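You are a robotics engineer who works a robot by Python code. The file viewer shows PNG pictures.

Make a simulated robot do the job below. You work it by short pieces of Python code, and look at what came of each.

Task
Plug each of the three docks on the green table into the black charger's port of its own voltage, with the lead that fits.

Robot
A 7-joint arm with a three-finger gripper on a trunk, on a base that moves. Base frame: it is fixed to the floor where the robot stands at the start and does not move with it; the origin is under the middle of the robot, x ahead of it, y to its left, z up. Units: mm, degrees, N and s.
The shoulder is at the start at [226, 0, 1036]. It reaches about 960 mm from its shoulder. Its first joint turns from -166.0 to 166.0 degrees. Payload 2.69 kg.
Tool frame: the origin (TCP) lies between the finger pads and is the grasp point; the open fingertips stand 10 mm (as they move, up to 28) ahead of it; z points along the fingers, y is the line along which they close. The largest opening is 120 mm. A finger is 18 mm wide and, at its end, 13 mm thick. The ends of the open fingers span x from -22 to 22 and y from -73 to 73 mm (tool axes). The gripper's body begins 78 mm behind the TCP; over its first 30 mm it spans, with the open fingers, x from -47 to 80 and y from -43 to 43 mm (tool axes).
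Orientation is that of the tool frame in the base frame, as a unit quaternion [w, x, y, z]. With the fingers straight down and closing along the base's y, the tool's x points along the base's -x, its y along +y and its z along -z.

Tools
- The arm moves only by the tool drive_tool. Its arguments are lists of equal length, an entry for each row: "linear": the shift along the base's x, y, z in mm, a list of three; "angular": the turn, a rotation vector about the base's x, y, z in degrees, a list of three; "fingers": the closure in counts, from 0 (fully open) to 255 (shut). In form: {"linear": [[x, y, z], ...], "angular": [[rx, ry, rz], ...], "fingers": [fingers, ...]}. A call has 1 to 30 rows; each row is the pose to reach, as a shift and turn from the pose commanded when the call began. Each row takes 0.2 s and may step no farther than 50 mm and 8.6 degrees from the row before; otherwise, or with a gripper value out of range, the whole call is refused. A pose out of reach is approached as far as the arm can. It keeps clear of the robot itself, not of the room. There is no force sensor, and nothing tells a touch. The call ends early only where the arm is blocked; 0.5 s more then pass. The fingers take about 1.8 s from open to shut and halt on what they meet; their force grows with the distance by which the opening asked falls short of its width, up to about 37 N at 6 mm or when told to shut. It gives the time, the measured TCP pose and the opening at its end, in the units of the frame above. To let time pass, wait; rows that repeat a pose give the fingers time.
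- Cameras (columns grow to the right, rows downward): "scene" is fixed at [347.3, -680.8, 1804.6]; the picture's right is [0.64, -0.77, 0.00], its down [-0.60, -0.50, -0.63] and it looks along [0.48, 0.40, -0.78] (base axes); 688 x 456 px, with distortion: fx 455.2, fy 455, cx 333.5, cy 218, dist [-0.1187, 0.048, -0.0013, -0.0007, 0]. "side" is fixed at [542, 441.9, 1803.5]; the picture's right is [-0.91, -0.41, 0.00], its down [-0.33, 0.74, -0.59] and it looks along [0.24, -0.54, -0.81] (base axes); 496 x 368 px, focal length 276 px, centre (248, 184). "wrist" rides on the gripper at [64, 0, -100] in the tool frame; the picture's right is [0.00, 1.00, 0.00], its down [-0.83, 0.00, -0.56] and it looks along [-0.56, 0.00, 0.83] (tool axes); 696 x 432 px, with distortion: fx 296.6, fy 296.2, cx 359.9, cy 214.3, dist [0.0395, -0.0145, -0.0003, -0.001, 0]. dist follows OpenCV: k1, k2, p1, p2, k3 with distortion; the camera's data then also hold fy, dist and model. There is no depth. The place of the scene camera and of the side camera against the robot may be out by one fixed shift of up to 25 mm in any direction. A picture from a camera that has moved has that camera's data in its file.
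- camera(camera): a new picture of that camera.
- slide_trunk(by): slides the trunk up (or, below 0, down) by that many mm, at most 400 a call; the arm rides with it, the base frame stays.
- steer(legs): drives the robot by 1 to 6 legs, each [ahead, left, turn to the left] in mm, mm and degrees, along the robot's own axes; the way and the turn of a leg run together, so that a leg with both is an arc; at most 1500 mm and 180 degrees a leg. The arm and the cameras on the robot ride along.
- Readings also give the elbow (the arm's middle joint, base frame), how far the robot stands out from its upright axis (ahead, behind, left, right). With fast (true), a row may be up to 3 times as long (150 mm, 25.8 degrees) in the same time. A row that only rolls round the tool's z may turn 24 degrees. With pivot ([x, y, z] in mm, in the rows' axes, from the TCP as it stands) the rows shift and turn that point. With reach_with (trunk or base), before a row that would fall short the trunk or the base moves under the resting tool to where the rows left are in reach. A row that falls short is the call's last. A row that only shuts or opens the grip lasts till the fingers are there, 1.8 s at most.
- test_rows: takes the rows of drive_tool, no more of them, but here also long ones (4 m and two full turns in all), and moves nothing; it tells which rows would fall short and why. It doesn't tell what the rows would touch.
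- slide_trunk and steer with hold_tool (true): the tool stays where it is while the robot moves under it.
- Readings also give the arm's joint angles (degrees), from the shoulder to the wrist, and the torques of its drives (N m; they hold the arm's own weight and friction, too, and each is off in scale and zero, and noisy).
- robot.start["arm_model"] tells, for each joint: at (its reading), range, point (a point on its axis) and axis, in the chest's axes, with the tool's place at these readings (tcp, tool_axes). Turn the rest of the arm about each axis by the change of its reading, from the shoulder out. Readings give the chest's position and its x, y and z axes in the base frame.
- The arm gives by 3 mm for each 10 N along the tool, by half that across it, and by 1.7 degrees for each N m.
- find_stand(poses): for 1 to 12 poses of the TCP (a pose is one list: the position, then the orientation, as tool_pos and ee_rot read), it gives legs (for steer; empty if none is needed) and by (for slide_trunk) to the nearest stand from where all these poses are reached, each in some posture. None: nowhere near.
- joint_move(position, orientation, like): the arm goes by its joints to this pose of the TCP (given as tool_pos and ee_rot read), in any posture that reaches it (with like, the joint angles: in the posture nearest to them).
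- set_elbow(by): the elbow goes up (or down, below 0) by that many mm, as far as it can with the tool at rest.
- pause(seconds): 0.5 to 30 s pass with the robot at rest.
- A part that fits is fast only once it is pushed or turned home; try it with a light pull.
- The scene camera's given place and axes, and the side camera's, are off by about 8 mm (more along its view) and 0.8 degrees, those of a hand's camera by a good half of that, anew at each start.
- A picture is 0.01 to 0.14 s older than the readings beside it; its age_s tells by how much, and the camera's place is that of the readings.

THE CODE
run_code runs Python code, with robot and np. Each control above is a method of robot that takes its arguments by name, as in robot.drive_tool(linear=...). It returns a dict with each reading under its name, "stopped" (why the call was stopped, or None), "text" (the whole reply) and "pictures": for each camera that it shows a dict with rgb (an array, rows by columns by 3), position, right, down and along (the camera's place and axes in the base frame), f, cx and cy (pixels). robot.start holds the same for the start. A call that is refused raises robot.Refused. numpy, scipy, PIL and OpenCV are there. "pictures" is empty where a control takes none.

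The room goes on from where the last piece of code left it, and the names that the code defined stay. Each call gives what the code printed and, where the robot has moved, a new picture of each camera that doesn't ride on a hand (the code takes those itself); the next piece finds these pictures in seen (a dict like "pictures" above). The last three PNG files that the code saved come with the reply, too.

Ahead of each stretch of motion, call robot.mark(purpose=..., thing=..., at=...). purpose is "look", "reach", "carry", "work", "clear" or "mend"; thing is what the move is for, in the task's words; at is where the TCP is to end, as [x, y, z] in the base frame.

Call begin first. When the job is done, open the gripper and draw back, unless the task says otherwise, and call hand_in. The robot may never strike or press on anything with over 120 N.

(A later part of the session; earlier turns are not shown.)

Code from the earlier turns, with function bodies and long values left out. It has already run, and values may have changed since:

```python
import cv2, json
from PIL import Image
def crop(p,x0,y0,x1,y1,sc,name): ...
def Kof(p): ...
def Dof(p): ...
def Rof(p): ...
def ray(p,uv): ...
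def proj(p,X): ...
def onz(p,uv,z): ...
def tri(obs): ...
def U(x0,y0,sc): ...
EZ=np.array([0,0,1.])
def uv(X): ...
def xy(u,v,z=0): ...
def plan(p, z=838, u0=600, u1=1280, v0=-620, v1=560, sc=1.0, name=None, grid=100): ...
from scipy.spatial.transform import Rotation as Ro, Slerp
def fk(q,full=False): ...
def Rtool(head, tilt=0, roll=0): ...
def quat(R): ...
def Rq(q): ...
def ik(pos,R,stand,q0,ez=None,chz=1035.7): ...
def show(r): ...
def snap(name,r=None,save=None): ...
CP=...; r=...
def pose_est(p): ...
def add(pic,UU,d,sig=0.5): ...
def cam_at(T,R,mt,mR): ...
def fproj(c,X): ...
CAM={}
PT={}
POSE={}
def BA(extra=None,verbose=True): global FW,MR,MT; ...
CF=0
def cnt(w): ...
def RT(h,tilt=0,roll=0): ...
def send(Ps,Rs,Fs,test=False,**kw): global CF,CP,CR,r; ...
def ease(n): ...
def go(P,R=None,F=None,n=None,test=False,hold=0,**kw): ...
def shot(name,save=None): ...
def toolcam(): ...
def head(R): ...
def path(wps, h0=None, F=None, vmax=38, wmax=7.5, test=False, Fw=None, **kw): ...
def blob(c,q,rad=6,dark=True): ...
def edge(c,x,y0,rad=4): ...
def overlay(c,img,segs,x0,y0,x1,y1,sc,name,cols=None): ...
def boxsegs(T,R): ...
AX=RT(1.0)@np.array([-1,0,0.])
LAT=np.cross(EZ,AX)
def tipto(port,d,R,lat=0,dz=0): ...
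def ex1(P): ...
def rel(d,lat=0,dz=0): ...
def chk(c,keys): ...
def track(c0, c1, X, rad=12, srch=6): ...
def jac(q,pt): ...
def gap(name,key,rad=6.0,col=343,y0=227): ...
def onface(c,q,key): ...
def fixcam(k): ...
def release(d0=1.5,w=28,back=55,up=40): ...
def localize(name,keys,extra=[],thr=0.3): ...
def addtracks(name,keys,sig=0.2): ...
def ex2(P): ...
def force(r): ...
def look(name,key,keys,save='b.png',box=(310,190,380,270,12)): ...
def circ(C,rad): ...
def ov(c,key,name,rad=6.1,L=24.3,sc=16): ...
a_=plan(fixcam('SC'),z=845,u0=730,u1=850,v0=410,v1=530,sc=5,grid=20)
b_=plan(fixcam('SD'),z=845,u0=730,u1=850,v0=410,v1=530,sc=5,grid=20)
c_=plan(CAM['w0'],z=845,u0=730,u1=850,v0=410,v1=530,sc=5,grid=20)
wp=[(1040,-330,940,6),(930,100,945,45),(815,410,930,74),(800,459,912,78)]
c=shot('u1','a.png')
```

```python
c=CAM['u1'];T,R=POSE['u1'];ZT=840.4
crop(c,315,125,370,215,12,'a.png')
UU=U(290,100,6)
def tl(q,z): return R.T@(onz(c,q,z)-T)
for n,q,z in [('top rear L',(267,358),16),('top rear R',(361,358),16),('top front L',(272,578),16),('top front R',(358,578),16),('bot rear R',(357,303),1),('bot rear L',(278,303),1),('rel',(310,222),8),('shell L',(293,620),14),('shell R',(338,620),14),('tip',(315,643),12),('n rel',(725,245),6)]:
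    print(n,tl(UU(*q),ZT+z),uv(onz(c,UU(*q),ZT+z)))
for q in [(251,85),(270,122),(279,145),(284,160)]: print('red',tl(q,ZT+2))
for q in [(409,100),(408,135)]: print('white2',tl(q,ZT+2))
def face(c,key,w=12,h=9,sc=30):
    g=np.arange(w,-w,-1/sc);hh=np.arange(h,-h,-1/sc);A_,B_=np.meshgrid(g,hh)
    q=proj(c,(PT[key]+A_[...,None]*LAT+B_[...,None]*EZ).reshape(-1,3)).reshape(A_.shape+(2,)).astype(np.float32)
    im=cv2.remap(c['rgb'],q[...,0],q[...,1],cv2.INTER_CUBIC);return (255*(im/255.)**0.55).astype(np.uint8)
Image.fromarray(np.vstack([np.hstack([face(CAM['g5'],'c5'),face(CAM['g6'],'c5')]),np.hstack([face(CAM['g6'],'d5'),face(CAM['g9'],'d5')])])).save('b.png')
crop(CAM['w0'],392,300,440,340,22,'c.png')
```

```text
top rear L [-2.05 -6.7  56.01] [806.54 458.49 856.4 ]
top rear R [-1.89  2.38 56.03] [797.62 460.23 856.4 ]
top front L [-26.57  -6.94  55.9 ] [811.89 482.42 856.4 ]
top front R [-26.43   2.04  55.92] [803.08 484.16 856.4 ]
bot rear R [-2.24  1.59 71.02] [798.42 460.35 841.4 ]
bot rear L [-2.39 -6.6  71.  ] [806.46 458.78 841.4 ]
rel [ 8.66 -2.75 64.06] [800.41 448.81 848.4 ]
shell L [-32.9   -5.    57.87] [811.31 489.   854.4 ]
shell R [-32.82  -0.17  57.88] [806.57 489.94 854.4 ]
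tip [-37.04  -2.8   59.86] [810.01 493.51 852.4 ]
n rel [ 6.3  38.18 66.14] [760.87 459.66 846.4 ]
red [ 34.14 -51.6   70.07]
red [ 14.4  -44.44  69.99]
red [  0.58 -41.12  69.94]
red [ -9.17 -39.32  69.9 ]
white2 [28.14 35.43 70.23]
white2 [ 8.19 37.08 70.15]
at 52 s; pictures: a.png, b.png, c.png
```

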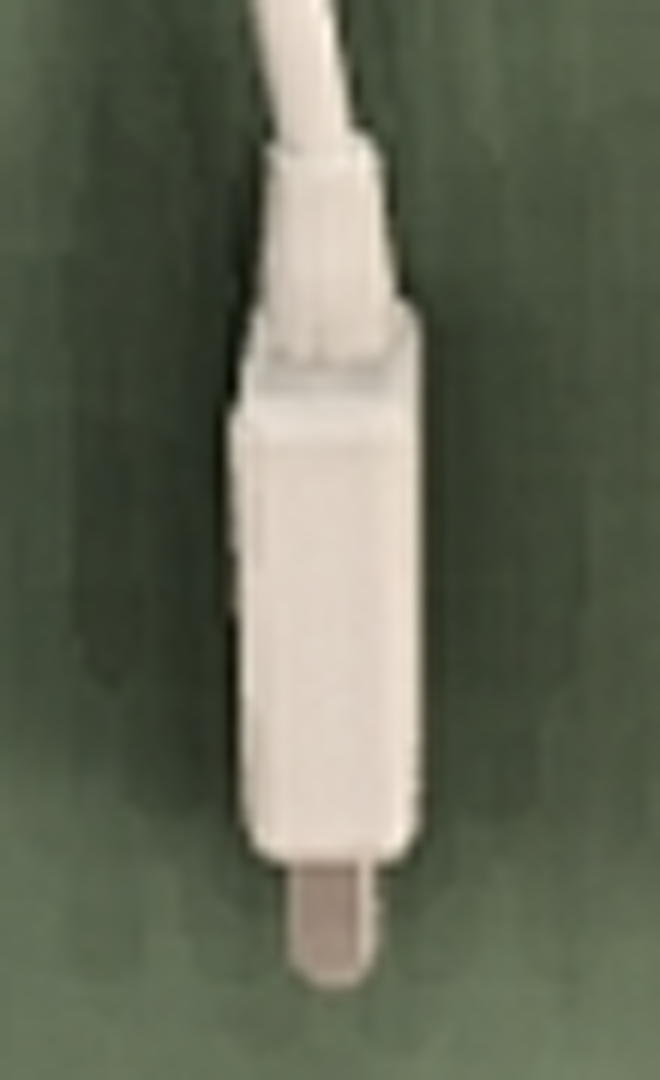

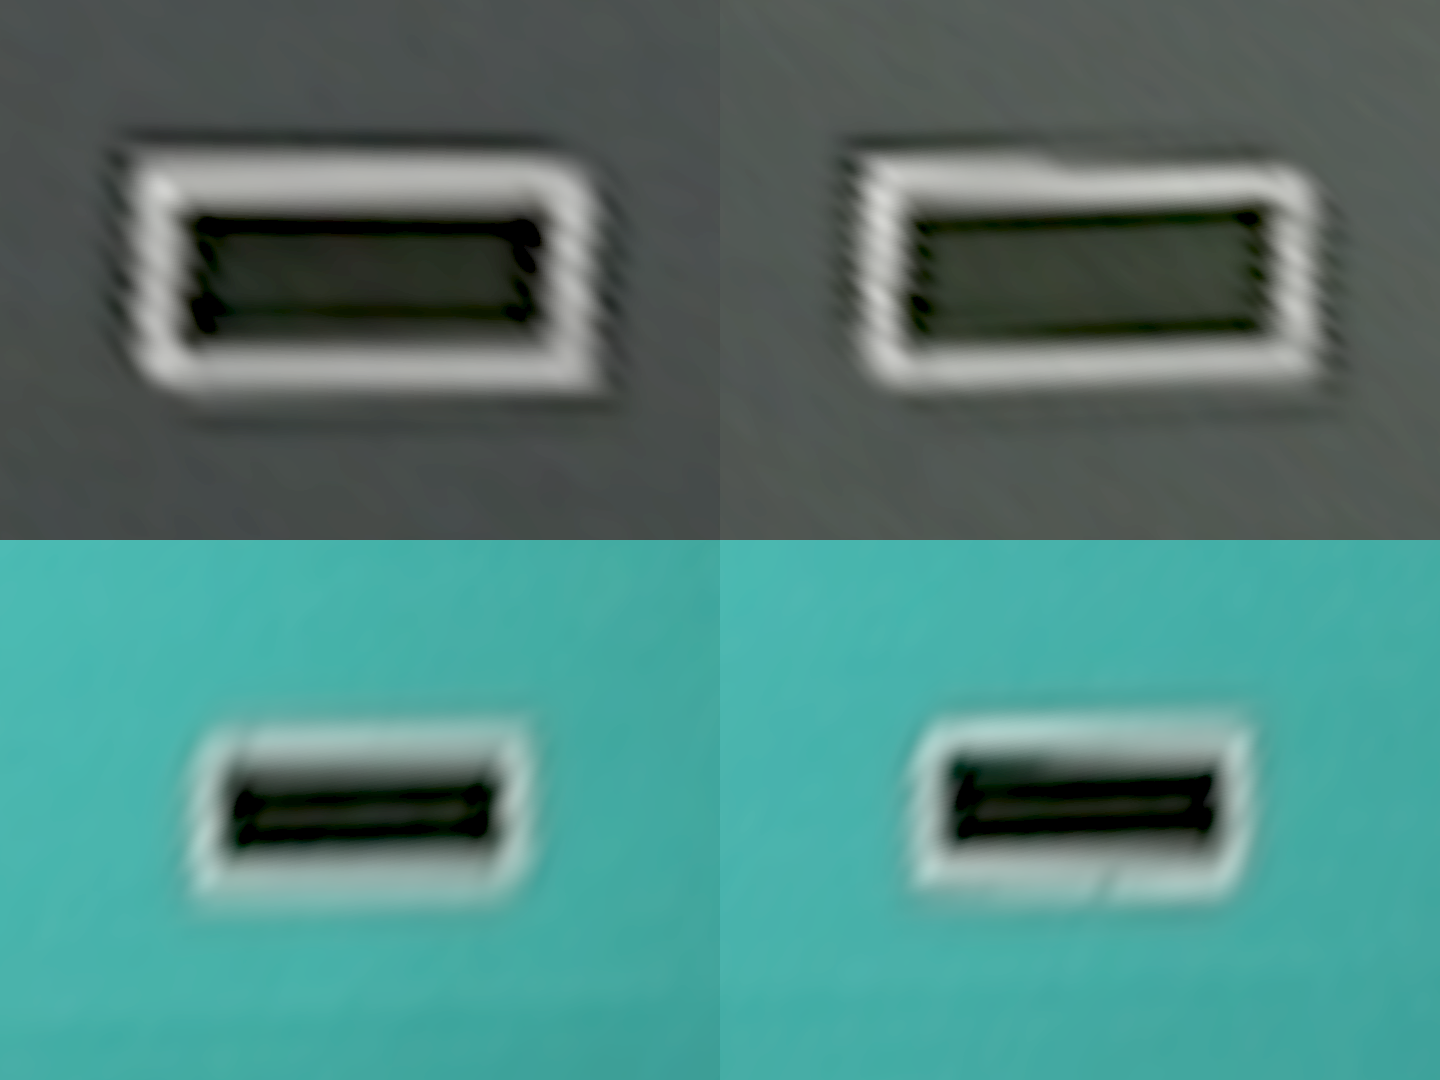

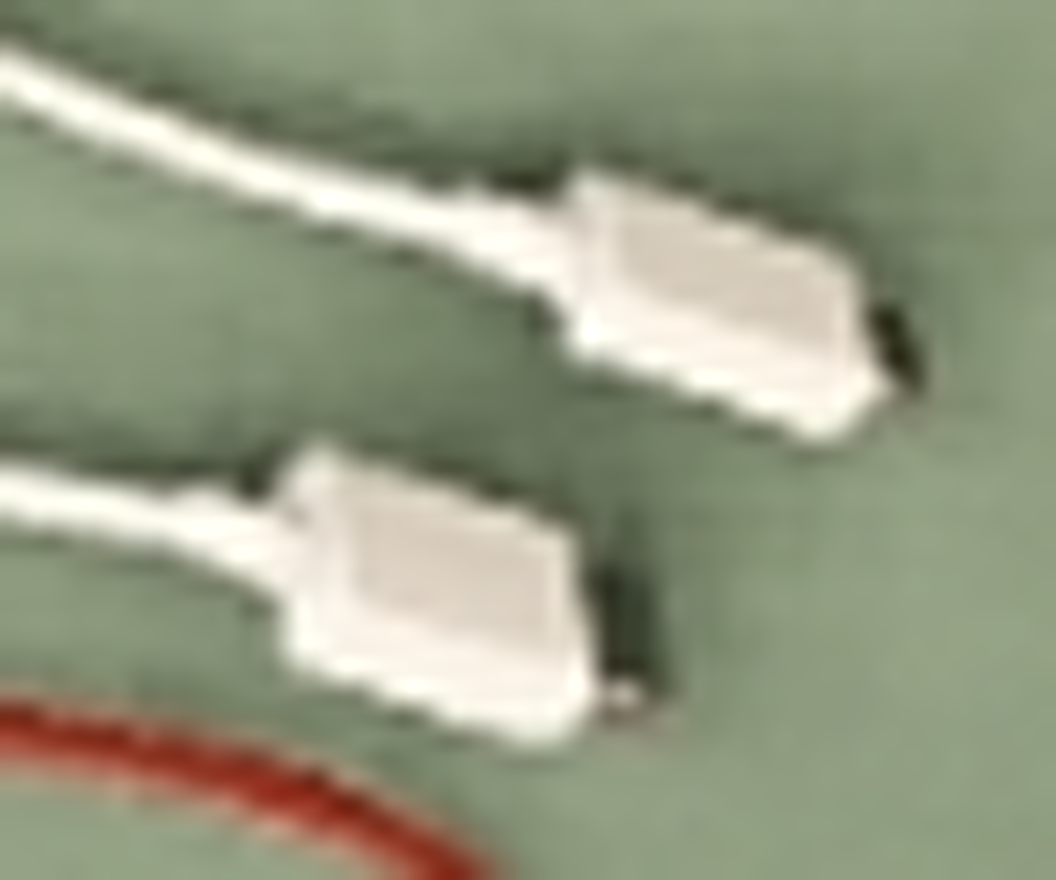

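```python
T,R=POSE['u1']
def tp(x,y,z,T=T,R=R):
    p=T+R@np.array([x,y,0.]);p[2]=z;return p
Rw=RT(77.9)
robot.mark(purpose='work',thing='white lead, lay the wide plug flat',at=tp(-2.7,-20.5,883.6).tolist())
f=cnt(23)
send([tp(-1,-2,903),tp(-2.2,-4.5,891),tp(-2.7,-6,883),tp(-2.7,-8,880.3),tp(-2.7,-11,880.8),tp(-2.7,-14,882),tp(-2.7,-17.5,883.2),tp(-2.7,-20.5,883.6)],[Rw]*8,[f]*8)
c=shot('u2','a.png');crop(c,290,110,430,250,7,'b.png')
```

```text
None | t 53.9 uvz [820.98 456.57 884.2 ] pos [899.4, 271.2, 884.2] open 23.1 q [-85.8, 98.4, 91.4, 46.7, -97.1, -94.5, -39.0] base [238.3, -200.1, -12.3]
  head(table) 78.06 z axis [0.0023, 0.0039, -1.0]
at 54 s; pictures: scene, side, a.png, b.png
```

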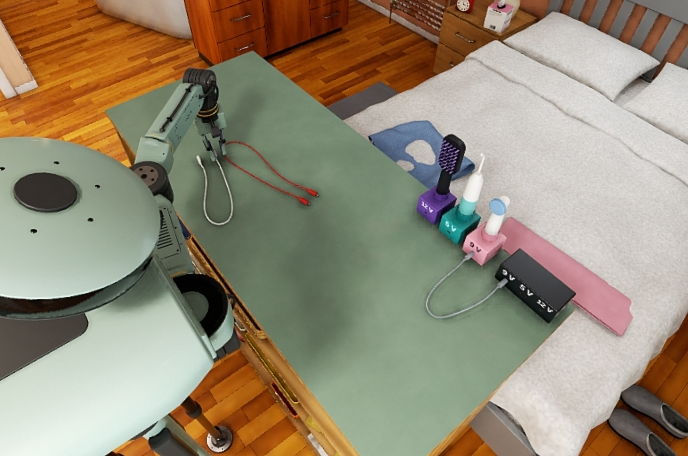

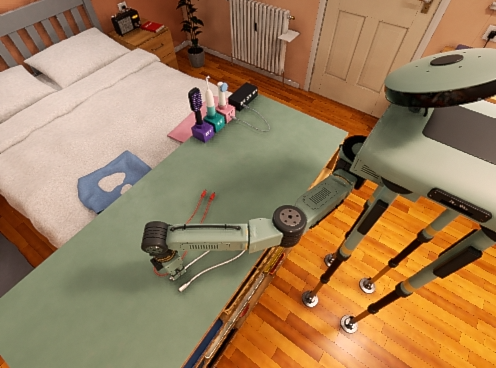

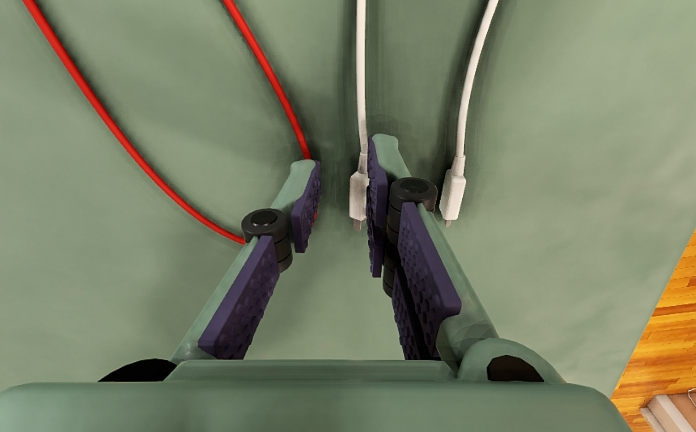

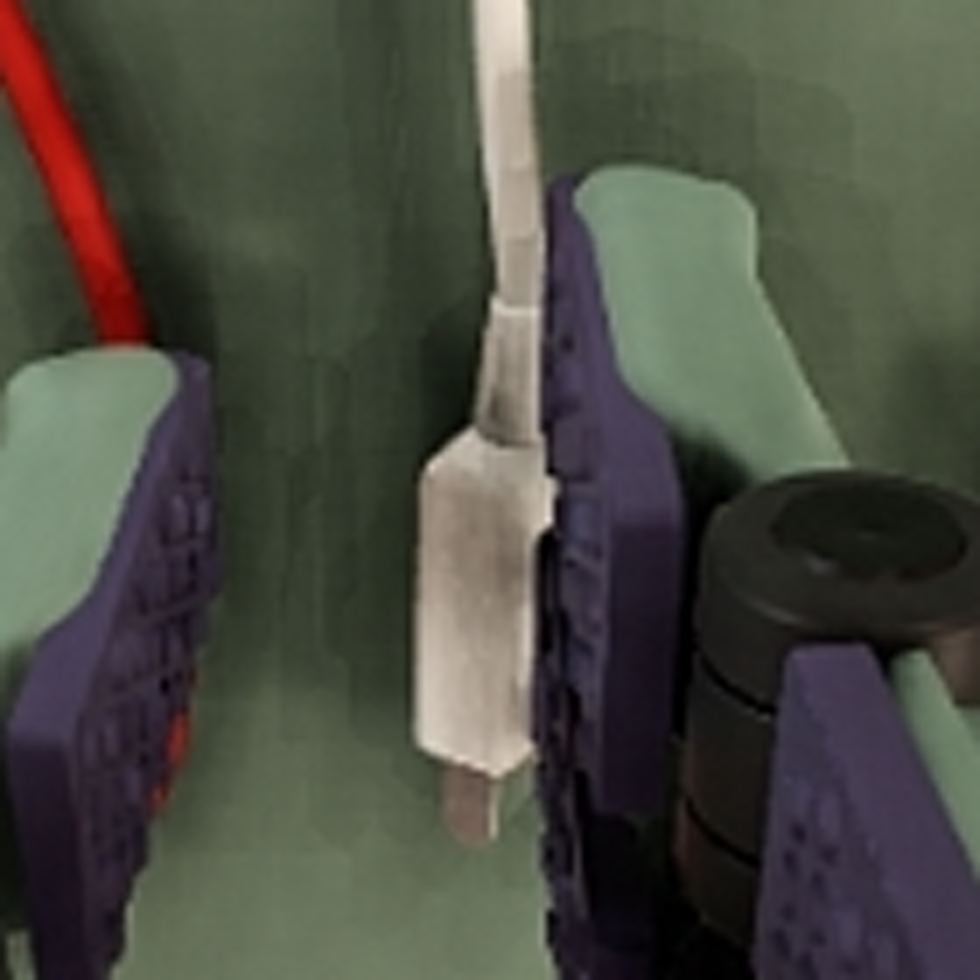

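```python
c=shot('u3');crop(c,335,140,385,240,11,'a.png');crop(c,425,140,480,240,11,'b.png')
T,R=POSE['u3'];print(uv(T))
UU=U(290,110,7)
for n,q in [('front L',(417,748)),('front top',(494,778)),('rear L',(422,470)),('rear bottom',(474,430))]:
    print(n,[ (z,np.round(R.T@(onz(c,UU(*q),ZT+z)-T),1).tolist()) for z in (0,6,12,18)])
```

```text
[820.46 455.99 883.74]
front L [(0, [-33.5, 2.3, 43.4]), (6, [-29.4, 2.5, 37.4]), (12, [-25.4, 2.6, 31.4]), (18, [-21.3, 2.8, 25.4])]
front top [(0, [-36.6, 9.0, 43.4]), (6, [-32.4, 8.9, 37.4]), (12, [-28.2, 8.8, 31.4]), (18, [-24.0, 8.7, 25.4])]
rear L [(0, [-6.8, 2.8, 43.4]), (6, [-3.8, 2.9, 37.4]), (12, [-0.8, 3.1, 31.3]), (18, [2.2, 3.2, 25.3])]
rear bottom [(0, [-3.3, 6.8, 43.3]), (6, [-0.4, 6.8, 37.3]), (12, [2.5, 6.8, 31.3]), (18, [5.3, 6.8, 25.3])]
at 54 s; pictures: a.png, b.png
```

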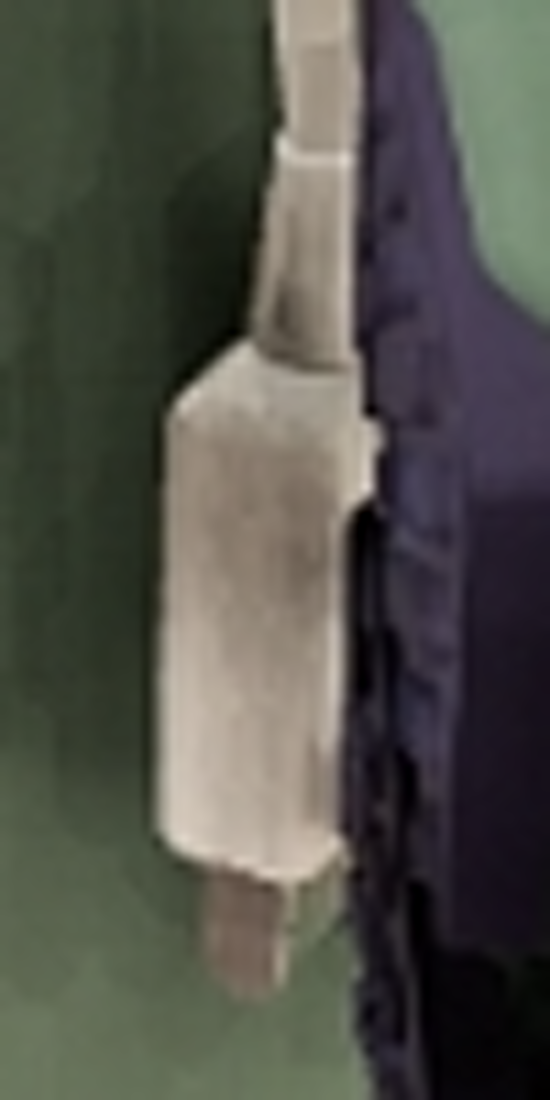

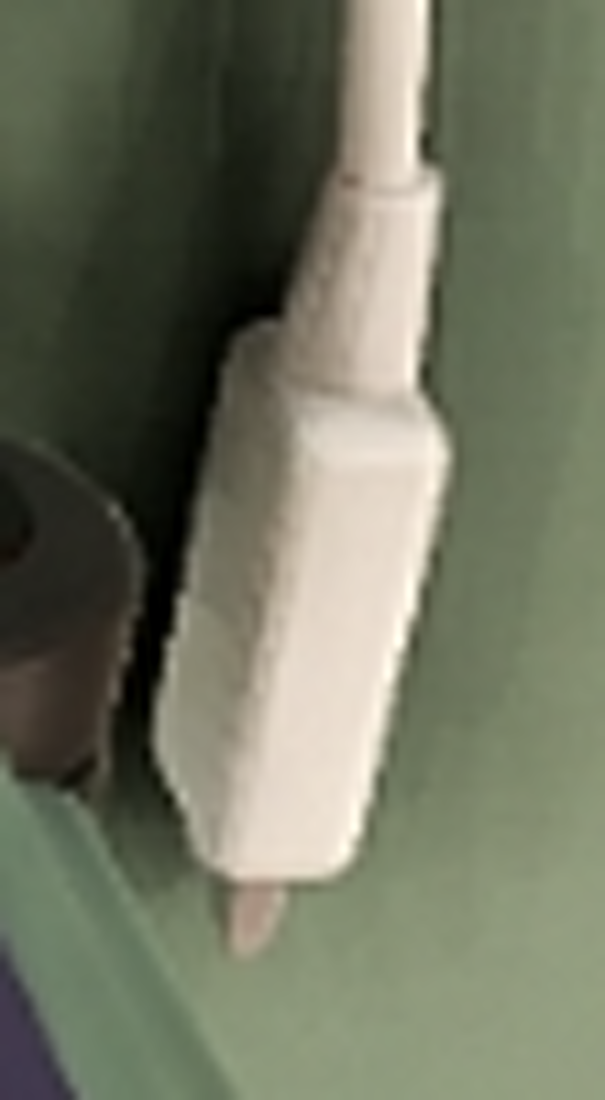

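```python
YW=Rw@np.array([0,1.,0]);XW=Rw@np.array([1.,0,0])
def rw(y,z,x=0): return CP+YW*y+EZ*z+XW*x
send([rw(-3,-0.3),rw(-6,-1.8),rw(-9,-4),rw(-11,-6),rw(-11,-6.2)],[Rw]*5,[CF]*5)
c=shot('u4');crop(c,290,110,490,250,5,'a.png');print(force(r),r['joint torques'])
```

```text
None | t 55.3 uvz [831.18 453.47 877.1 ] pos [908.7, 266.0, 877.1] open 23.1 q [-84.4, 97.7, 91.4, 45.6, -96.5, -94.2, -39.3] base [238.3, -200.1, -12.3]
  head(table) 78.06 z axis [0.0023, 0.0039, -1.0]
[-0.13  0.1 ] [-1.13, 35.01, -8.34, -0.65, 0.04, -0.01, 0.03]
at 55 s; pictures: scene, side, a.png
```

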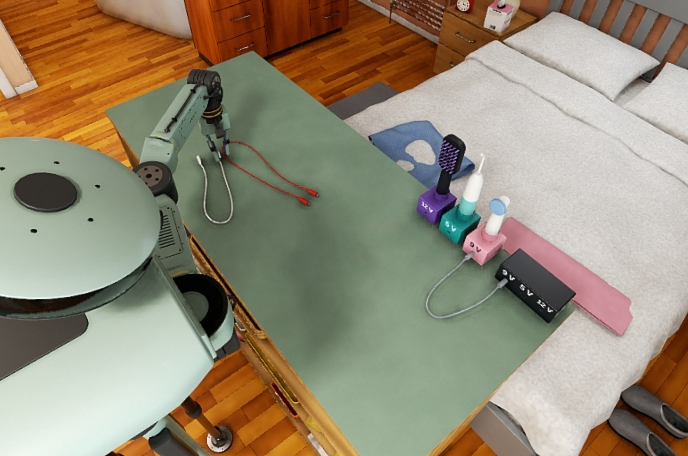

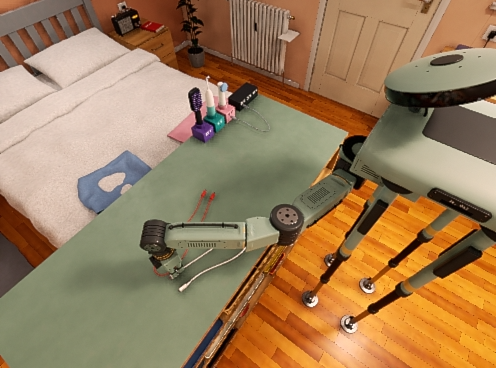

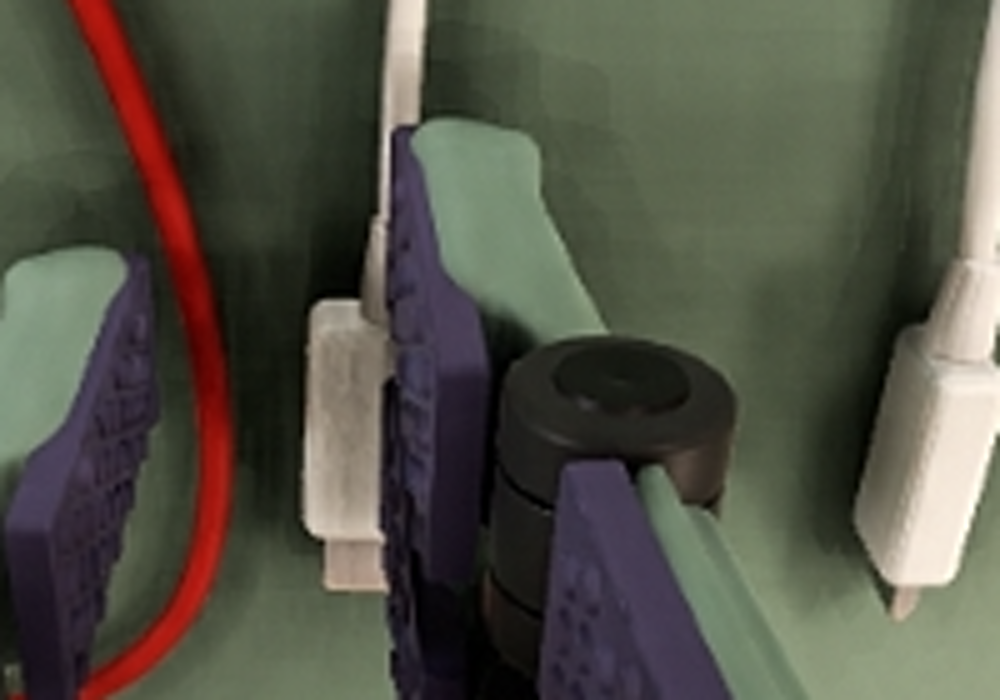

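```python
c=CAM['u4'];T,R=POSE['u4'];UU=U(290,110,5)
for n,q,z in [('L rear',(309,340),7.5),('L front',(303,525),7.5),('front edge',(350,540),8.5),('shell L',(324,570),6.5),('tip',(350,590),6.5),('red',(213,400),2),('red',(212,500),2),('red',(200,320),2)]:
    print(n,R.T@(onz(c,UU(*q),ZT+z)-T))
yl=(R.T@(onz(c,UU(306,430),ZT+7.5)-T))[1];yc=yl+8.1;print(yc)
send([rw(3,1.2),rw(8,1.8),rw(yc-2,1.5),rw(yc,0.5)],[Rw]*4,[CF]*4)
c=shot('u5');crop(c,290,110,490,250,5,'a.png')
```

```text
L rear [-0.39  3.88 29.54]
L front [-22.91   3.27  29.61]
front edge [-24.14   8.43  28.61]
shell L [-29.65   5.61  30.63]
tip [-32.4    8.58  30.63]
red [-10.53  -6.54  35.08]
red [-23.38  -7.09  35.12]
red [-1.05 -7.56 35.05]
11.689501837778293
None | t 56.8 uvz [820.3  456.43 877.5 ] pos [898.7, 271.2, 877.5] open 23.1 q [-86.2, 97.7, 91.0, 47.2, -96.3, -94.3, -39.2] base [238.3, -200.1, -12.3]
  head(table) 78.06 z axis [0.004, 0.0049, -1.0]
at 57 s; pictures: scene, side, a.png
```

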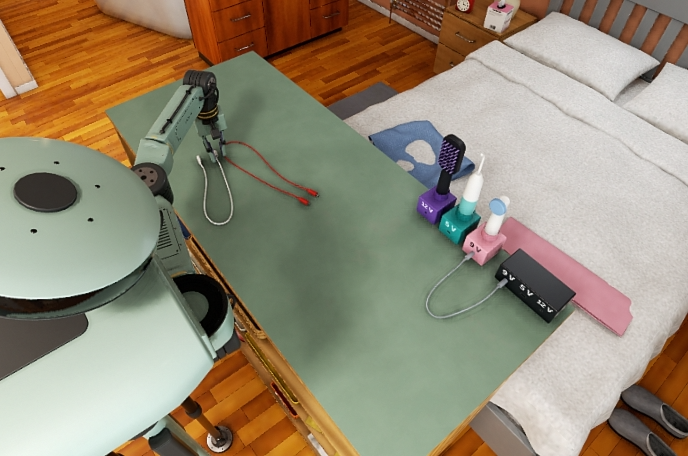

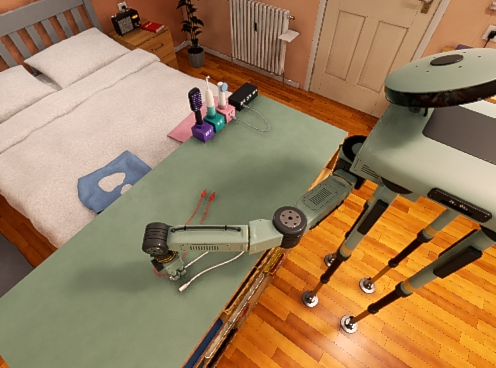

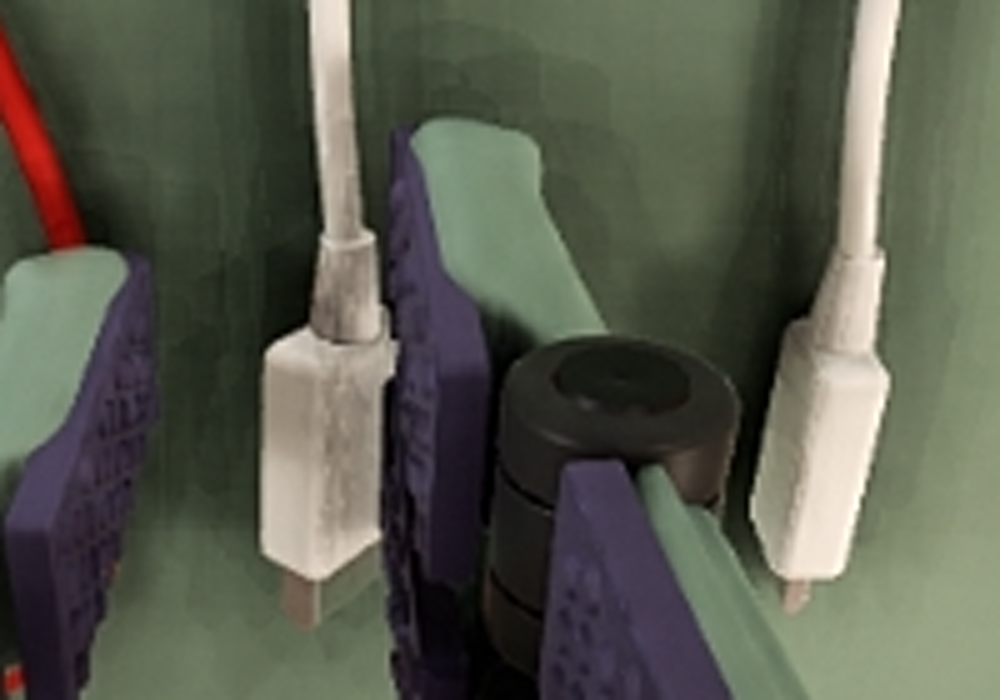

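```python
def boxfit(name,yc,xf,th,W=16,t=8.6,L=24.5,yaw=0,out='a.png',box=(330,140,385,240,11),sg=-1):
    c=CAM[name];T,R=POSE[name];th=np.radians(th)
    a=np.array([sg*np.sin(th),np.cos(th)]);b=np.array([np.cos(th),-sg*np.sin(th)])
    cs=[i*a*W/2+j*b*t/2 for i,j in[(-1,-1),(-1,1),(1,1),(1,-1)]];h0=-min(p[1] for p in cs)
    def X(x,p):
        w=T+R@np.array([x,yc+p[0]+np.radians(yaw)*(xf+L/2-x),25.]);w[2]=ZT+h0+p[1];return w
    sg_=[[X(x,p) for p in cs+cs[:1]] for x in(xf,xf+L)]+[[X(xf,p),X(xf+L,p)] for p in cs]
    overlay(c,c['rgb'],sg_,*box,out,cols=[(0,0,255)]*6)
boxfit('u1',-2.3,-26.7,0,out='a.png',box=(325,135,360,212,14))
boxfit('u5',4.9,-24.2,48,out='b.png',box=(332,160,378,240,13))
boxfit('u4',11.6,-24.2,90,out='c.png',box=(340,145,378,232,12))
c=CAM['u4'];T,R=POSE['u4'];print(R.T@(onz(c,U(290,110,5)(361,298),ZT+4.3)-T))
c=CAM['u1'];T,R=POSE['u1'];print([R.T@(onz(c,U(315,125,12)(*q),ZT+8)-T) for q in[(263,320),(396,320)]])
```

```text
[ 2.83  9.08 32.73]
[array([-0.32, -5.78, 64.02]), array([-0.21,  0.86, 64.03])]
at 57 s; pictures: a.png, b.png, c.png
```

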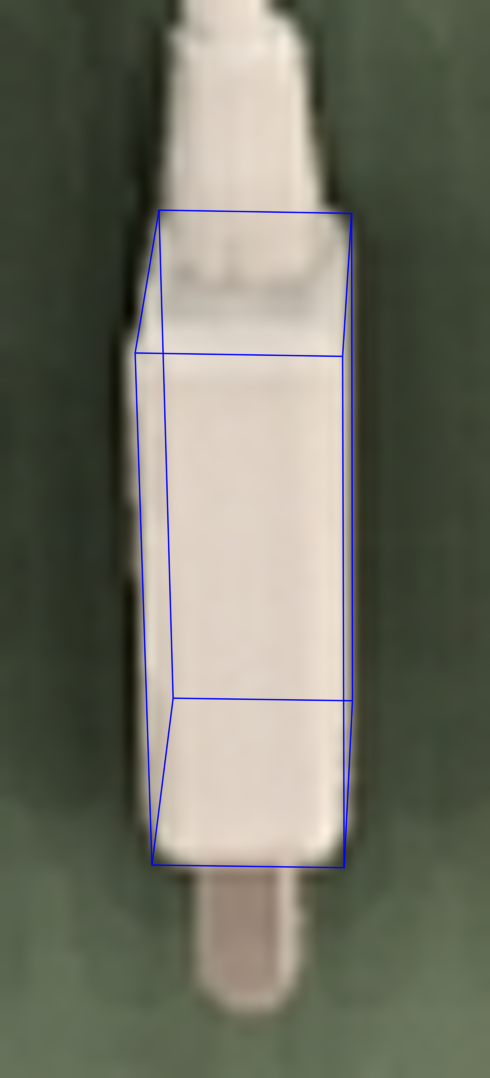

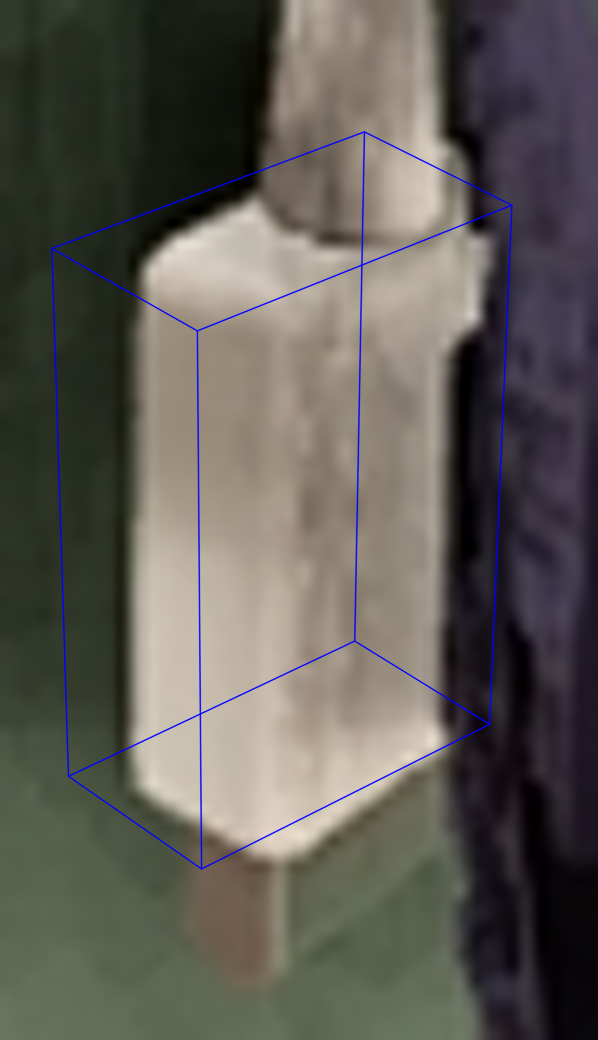

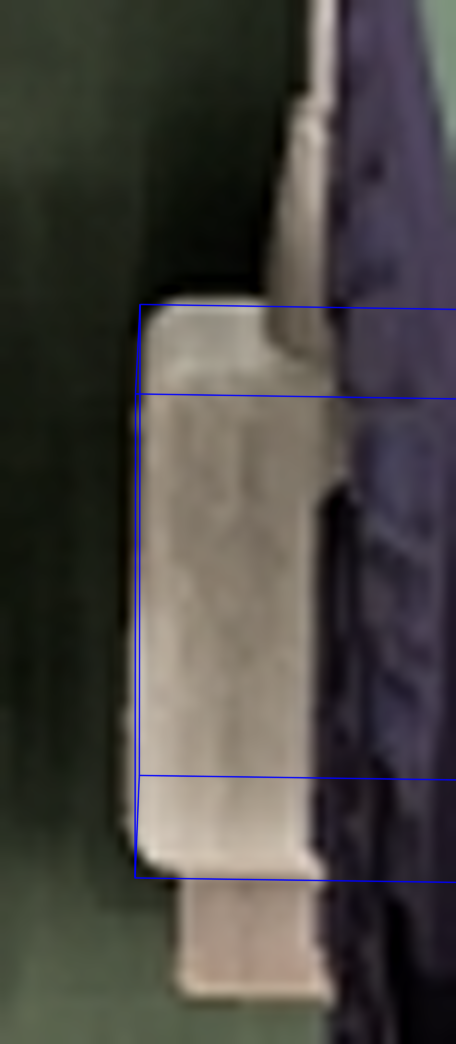

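```python
robot.mark(purpose='mend',thing='white lead, wide plug sprang back on edge',at=rw(-3,14).tolist())
send([rw(2,4),rw(2,9),rw(0,14),rw(-3,14.5)],[Rw]*4,[CF,CF,218,218])
c=shot('u6');crop(c,290,110,490,250,5,'a.png')
```

```text
None | t 58.1 uvz [821.27 455.72 893.2 ] pos [899.5, 270.3, 893.2] open 17.8 q [-85.4, 98.7, 90.2, 46.1, -96.4, -95.6, -38.9] base [238.3, -200.1, -12.3]
  head(table) 78.06 z axis [0.0023, 0.0039, -1.0]
at 58 s; pictures: scene, side, a.png
```

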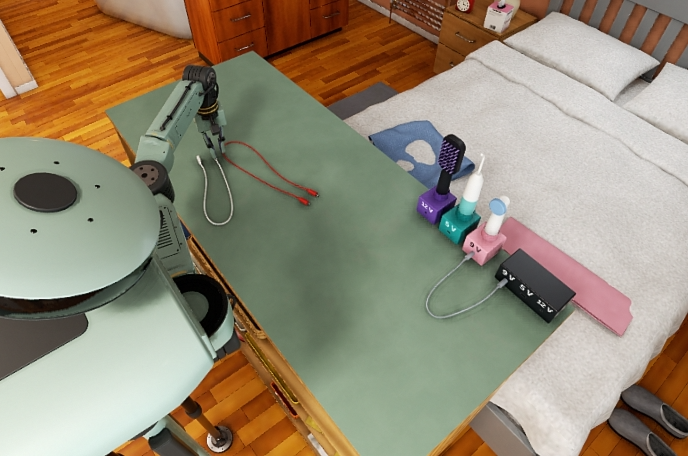

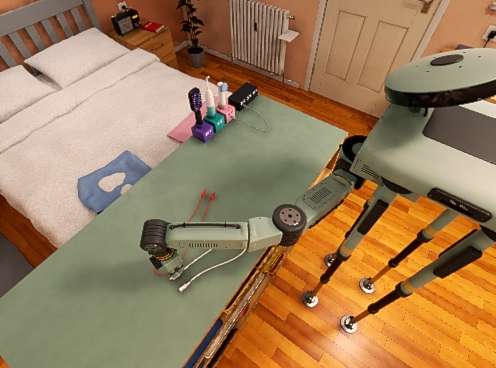

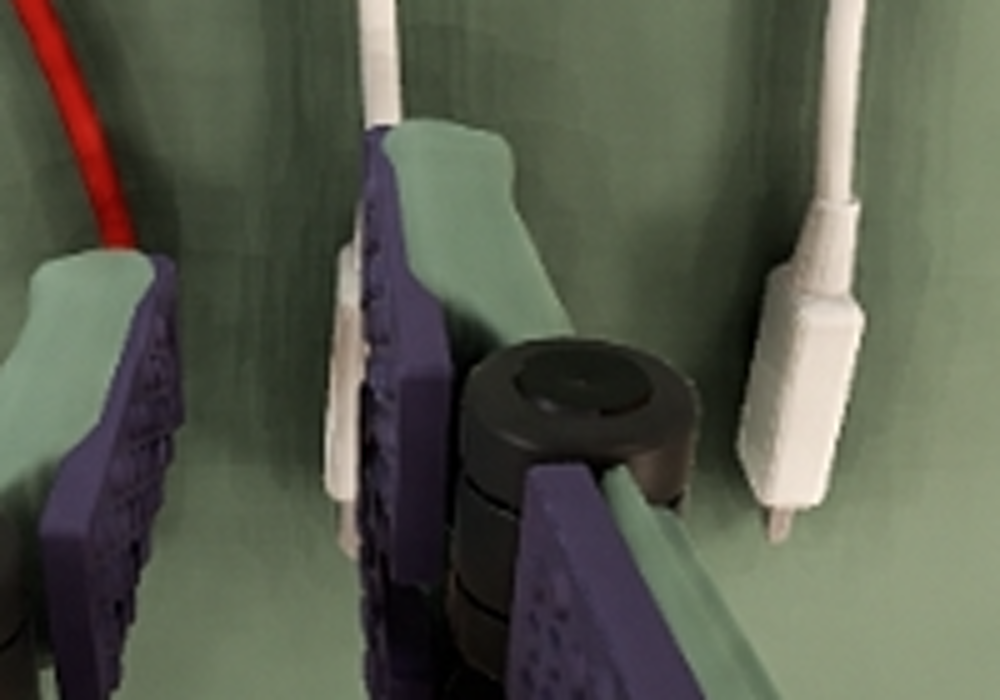

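```python
c=CAM['u6'];T,R=POSE['u6'];UU=U(290,110,5)
pf=onz(c,UU(326,485),ZT+15.5);pr=onz(c,UU(337,310),ZT+15.5);fe=onz(c,UU(345,500),ZT+16.3)
for p_ in(pf,pr,fe,onz(c,UU(739,440),ZT+0.5),onz(c,UU(766,272),ZT+.5),onz(c,UU(120,240),ZT+2)): print(R.T@(p_-T))
dv=pf-pr;dv/=np.linalg.norm(dv);hw=np.degrees(np.arctan2(dv[1],dv[0]))+12.3;print(hw)
hw=76.0
Rw=RT(hw);XW=Rw@np.array([1.,0,0]);YW=Rw@np.array([0,1.,0])
mid=(pf+pr)/2;O=mid+XW*(XW@(fe-mid)+24.0)+YW*9.0;O[2]=ZT;print('pivot',uv(O))
def sweep_pose(sE,hE,rho,w=17.8,lead=1):
    # E: inner bottom edge of the leading finger; lead=+1: the finger pair leads, towards tool +y
    Rr=Ro.from_rotvec(-XW*np.radians(rho)*lead).as_matrix()@Rw
    return O+YW*sE*lead+EZ*hE-Rr@np.array([0,lead*w/2,28.0]),Rr
print(sweep_pose(0,0,13)[1][:,1])
SW=[(-18,23,0),(-25,20.5,0),(-25.5,14,0),(-24,11.5,0),(-21,11.9,0),(-18,13.5,0),(-14.5,14.6,0),(-11,14.3,2),(-7,12.8,5),(-3,11,8),(3,10.3,11),(9,10,13),(14,10,13)]
PR=[sweep_pose(*a) for a in SW];print([np.round(R.T@(p_-T),1).tolist() for p_,_ in PR])
send([a for a,b in PR],[b for a,b in PR],[218]*len(PR),test=True)
```

```text
[-22.25   5.7   36.83]
[-0.48  6.67 36.78]
[-23.72   7.87  36.03]
[-24.36  56.15  51.79]
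[-2.13 55.54 51.74]
[  1.17 -17.6   50.3 ]
75.38753961507499
pivot [806.81 458.87 840.4 ]
[-0.87  0.43  0.22]
[[0.9, -11.3, 1.3], [1.1, -18.3, 3.8], [1.1, -18.8, 10.3], [1.1, -17.3, 12.8], [1.0, -14.3, 12.4], [0.9, -11.3, 10.8], [0.8, -7.8, 9.7], [0.7, -5.3, 10.3], [0.6, -2.7, 12.4], [0.5, -0.1, 14.8], [0.4, 4.5, 16.2], [0.2, 9.6, 17.0], [0.0, 14.6, 17.0]]
every row is in reach
at 58 s; pictures: scene, side
```

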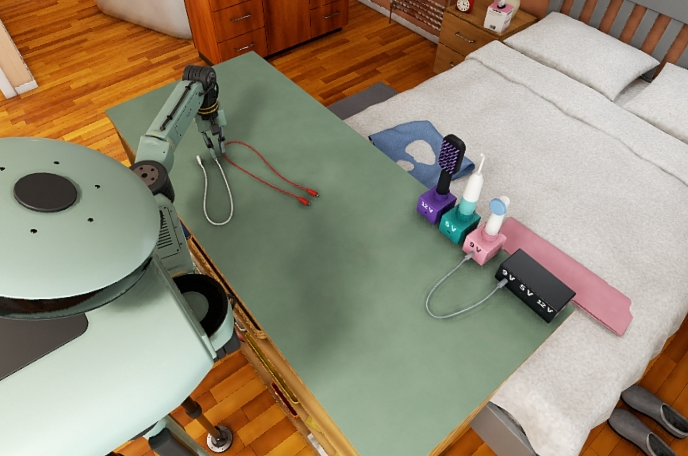

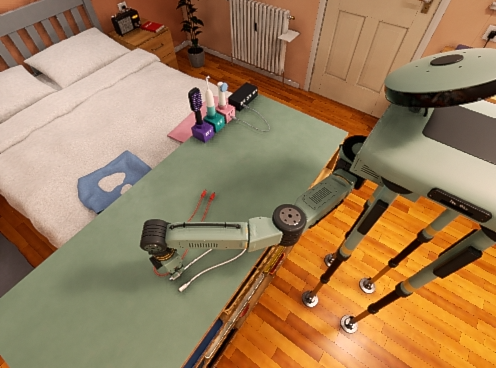

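```python
robot.mark(purpose='work',thing='white lead, roll the wide plug flat',at=PR[-1][0].tolist())
send([a for a,b in PR],[b for a,b in PR],[218]*len(PR))
c=shot('u7');crop(c,290,110,490,250,5,'a.png');print(force(r),r['joint torques'],uv(CP))
```

```text
None | t 61.2 uvz [807.67 458.48 875.4 ] pos [886.8, 275.9, 875.4] open 17.8 q [-79.8, 98.9, 97.2, 41.5, -90.9, -99.8, -36.3] base [238.3, -200.1, -12.3]
  head(table) 76.09 z axis [-0.2026, 0.0962, -0.9745]
[-1.85  0.49] [-0.98, 35.58, -7.38, -1.42, 0.39, -0.29, 0.02] [807.76 458.63 875.68]
at 61 s; pictures: scene, side, a.png
```

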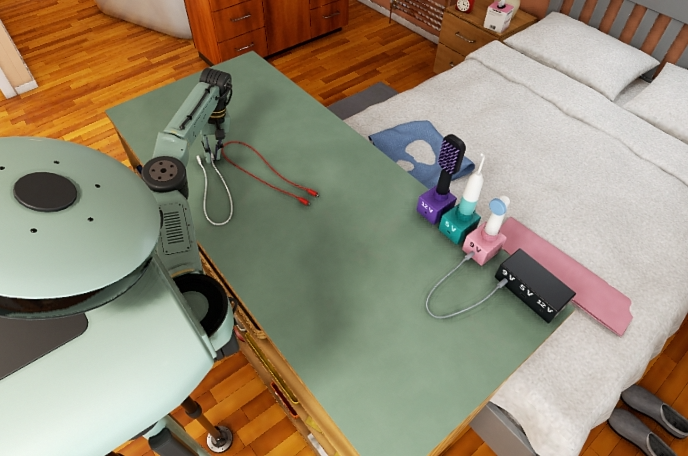

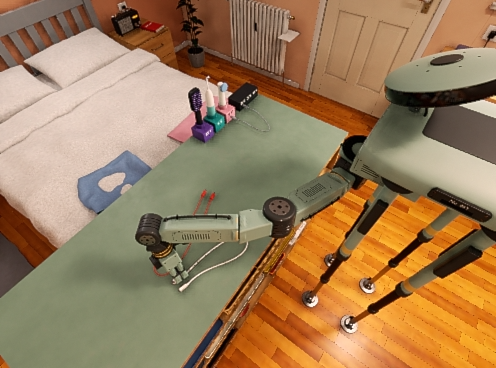

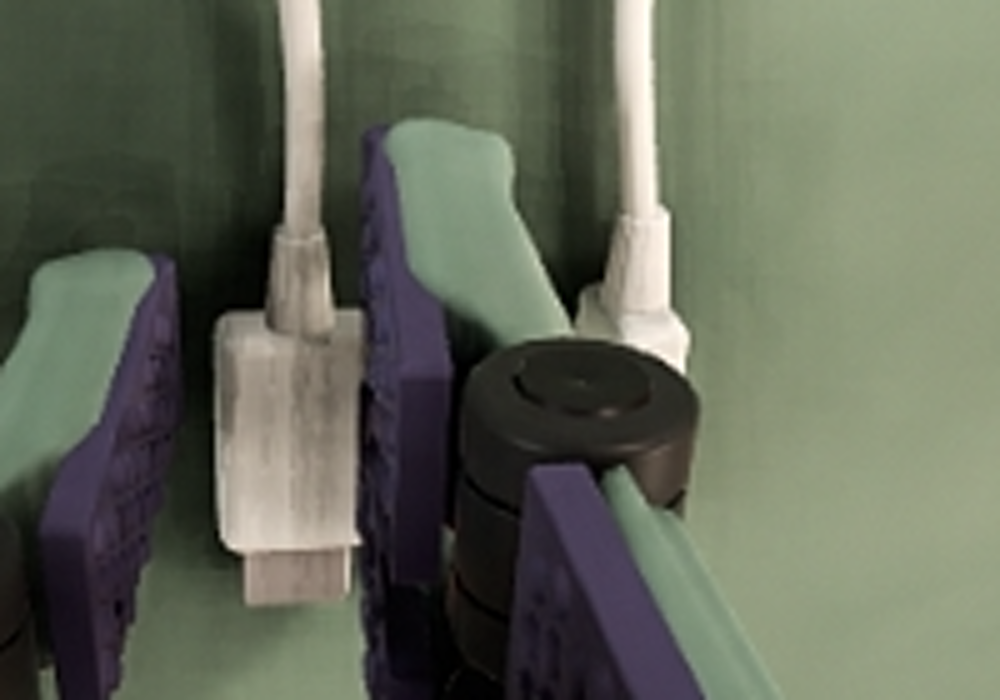

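```python
c=CAM['u7'];T,R=POSE['u7'];UU=U(290,110,5);crop(c,315,145,375,240,11,'a.png')
def loc(X): return np.array([XW@(X-O),YW@(X-O),X[2]-ZT])
for n,q,z in [('L rear top',(216,345),8.5),('L front top',(218,535),8.5),('front edge',(295,550),10),('shell L',(245,590),7),('shell R',(349,585),8.5),('tip',(297,604),8),('relief base',(299,318),5.5),('relief end',(300,235),5.5)]:
    X=onz(c,UU(*q),ZT+z);print(n,loc(X),R.T@(X-T))
print('E',loc(T+R@[0,8.9,28]),'thumb',loc(T+R@[0,-8.9,28]),loc(T+R@[0,-21.9,28]))
```

```text
L rear top [1.15 0.12 8.5 ] [ 0.65 -5.19 26.07]
L front top [-21.37  -0.41   8.5 ] [-21.87  -5.71  25.91]
front edge [-23.43   7.65  10.  ] [-23.93   2.49  26.26]
shell L [-30.17   2.57   7.  ] [-30.67  -3.14  28.03]
shell R [-30.11  14.1    8.5 ] [-30.63   8.43  29.16]
tip [-32.25   8.26   8.  ] [-32.76   2.63  28.33]
relief base [1.84 9.05 5.5 ] [ 1.33  2.84 31.01]
relief end [10.73  9.17  5.5 ] [10.22  2.96 31.05]
E [ 0.51 14.28  9.79] thumb [ 0.51 -3.07  5.79] [  0.51 -15.74   2.87]
at 61 s; pictures: a.png
```

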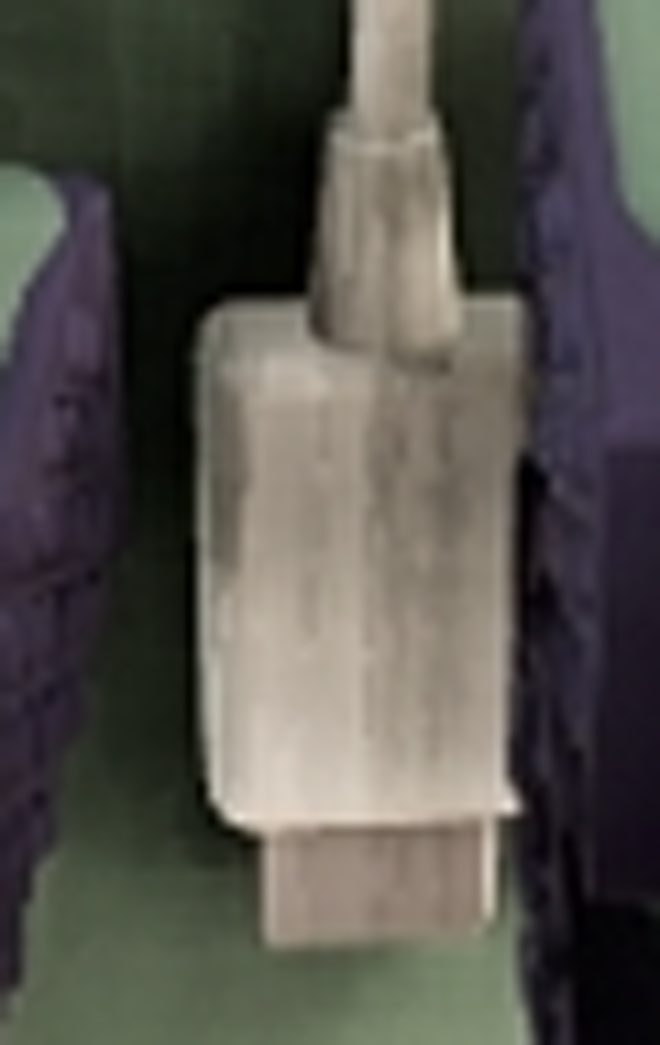

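```python
SW=[(16.5,10,13),(17.8,9.7,13),(17.8,7.6,10.5),(17.6,5,6),(17.4,2.8,2.5),(17.3,1.1,0)]
PR=[sweep_pose(*a) for a in SW]
robot.mark(purpose='reach',thing='white lead, wide plug',at=PR[-1][0].tolist())
send([a for a,b in PR],[b for a,b in PR],[218]*len(PR))
c=shot('u8');crop(c,290,110,490,250,5,'a.png');crop(c,310,145,375,240,11,'b.png');print(force(r),r['joint torques'],uv(CP))
```

```text
None | t 62.8 uvz [798.66 459.9  875.2 ] pos [878.3, 279.2, 875.2] open 17.8 q [-89.4, 96.9, 90.6, 50.4, -95.4, -93.8, -37.1] base [238.2, -200.1, -12.3]
  head(table) 76.06 z axis [0.0013, 0.0055, -1.0]
[ 2.08 -0.79] [0.12, 27.27, -6.96, 0.24, -0.5, 0.29, -0.04] [798.66 460.9  869.5 ]
at 63 s; pictures: scene, side, a.png, b.png
```

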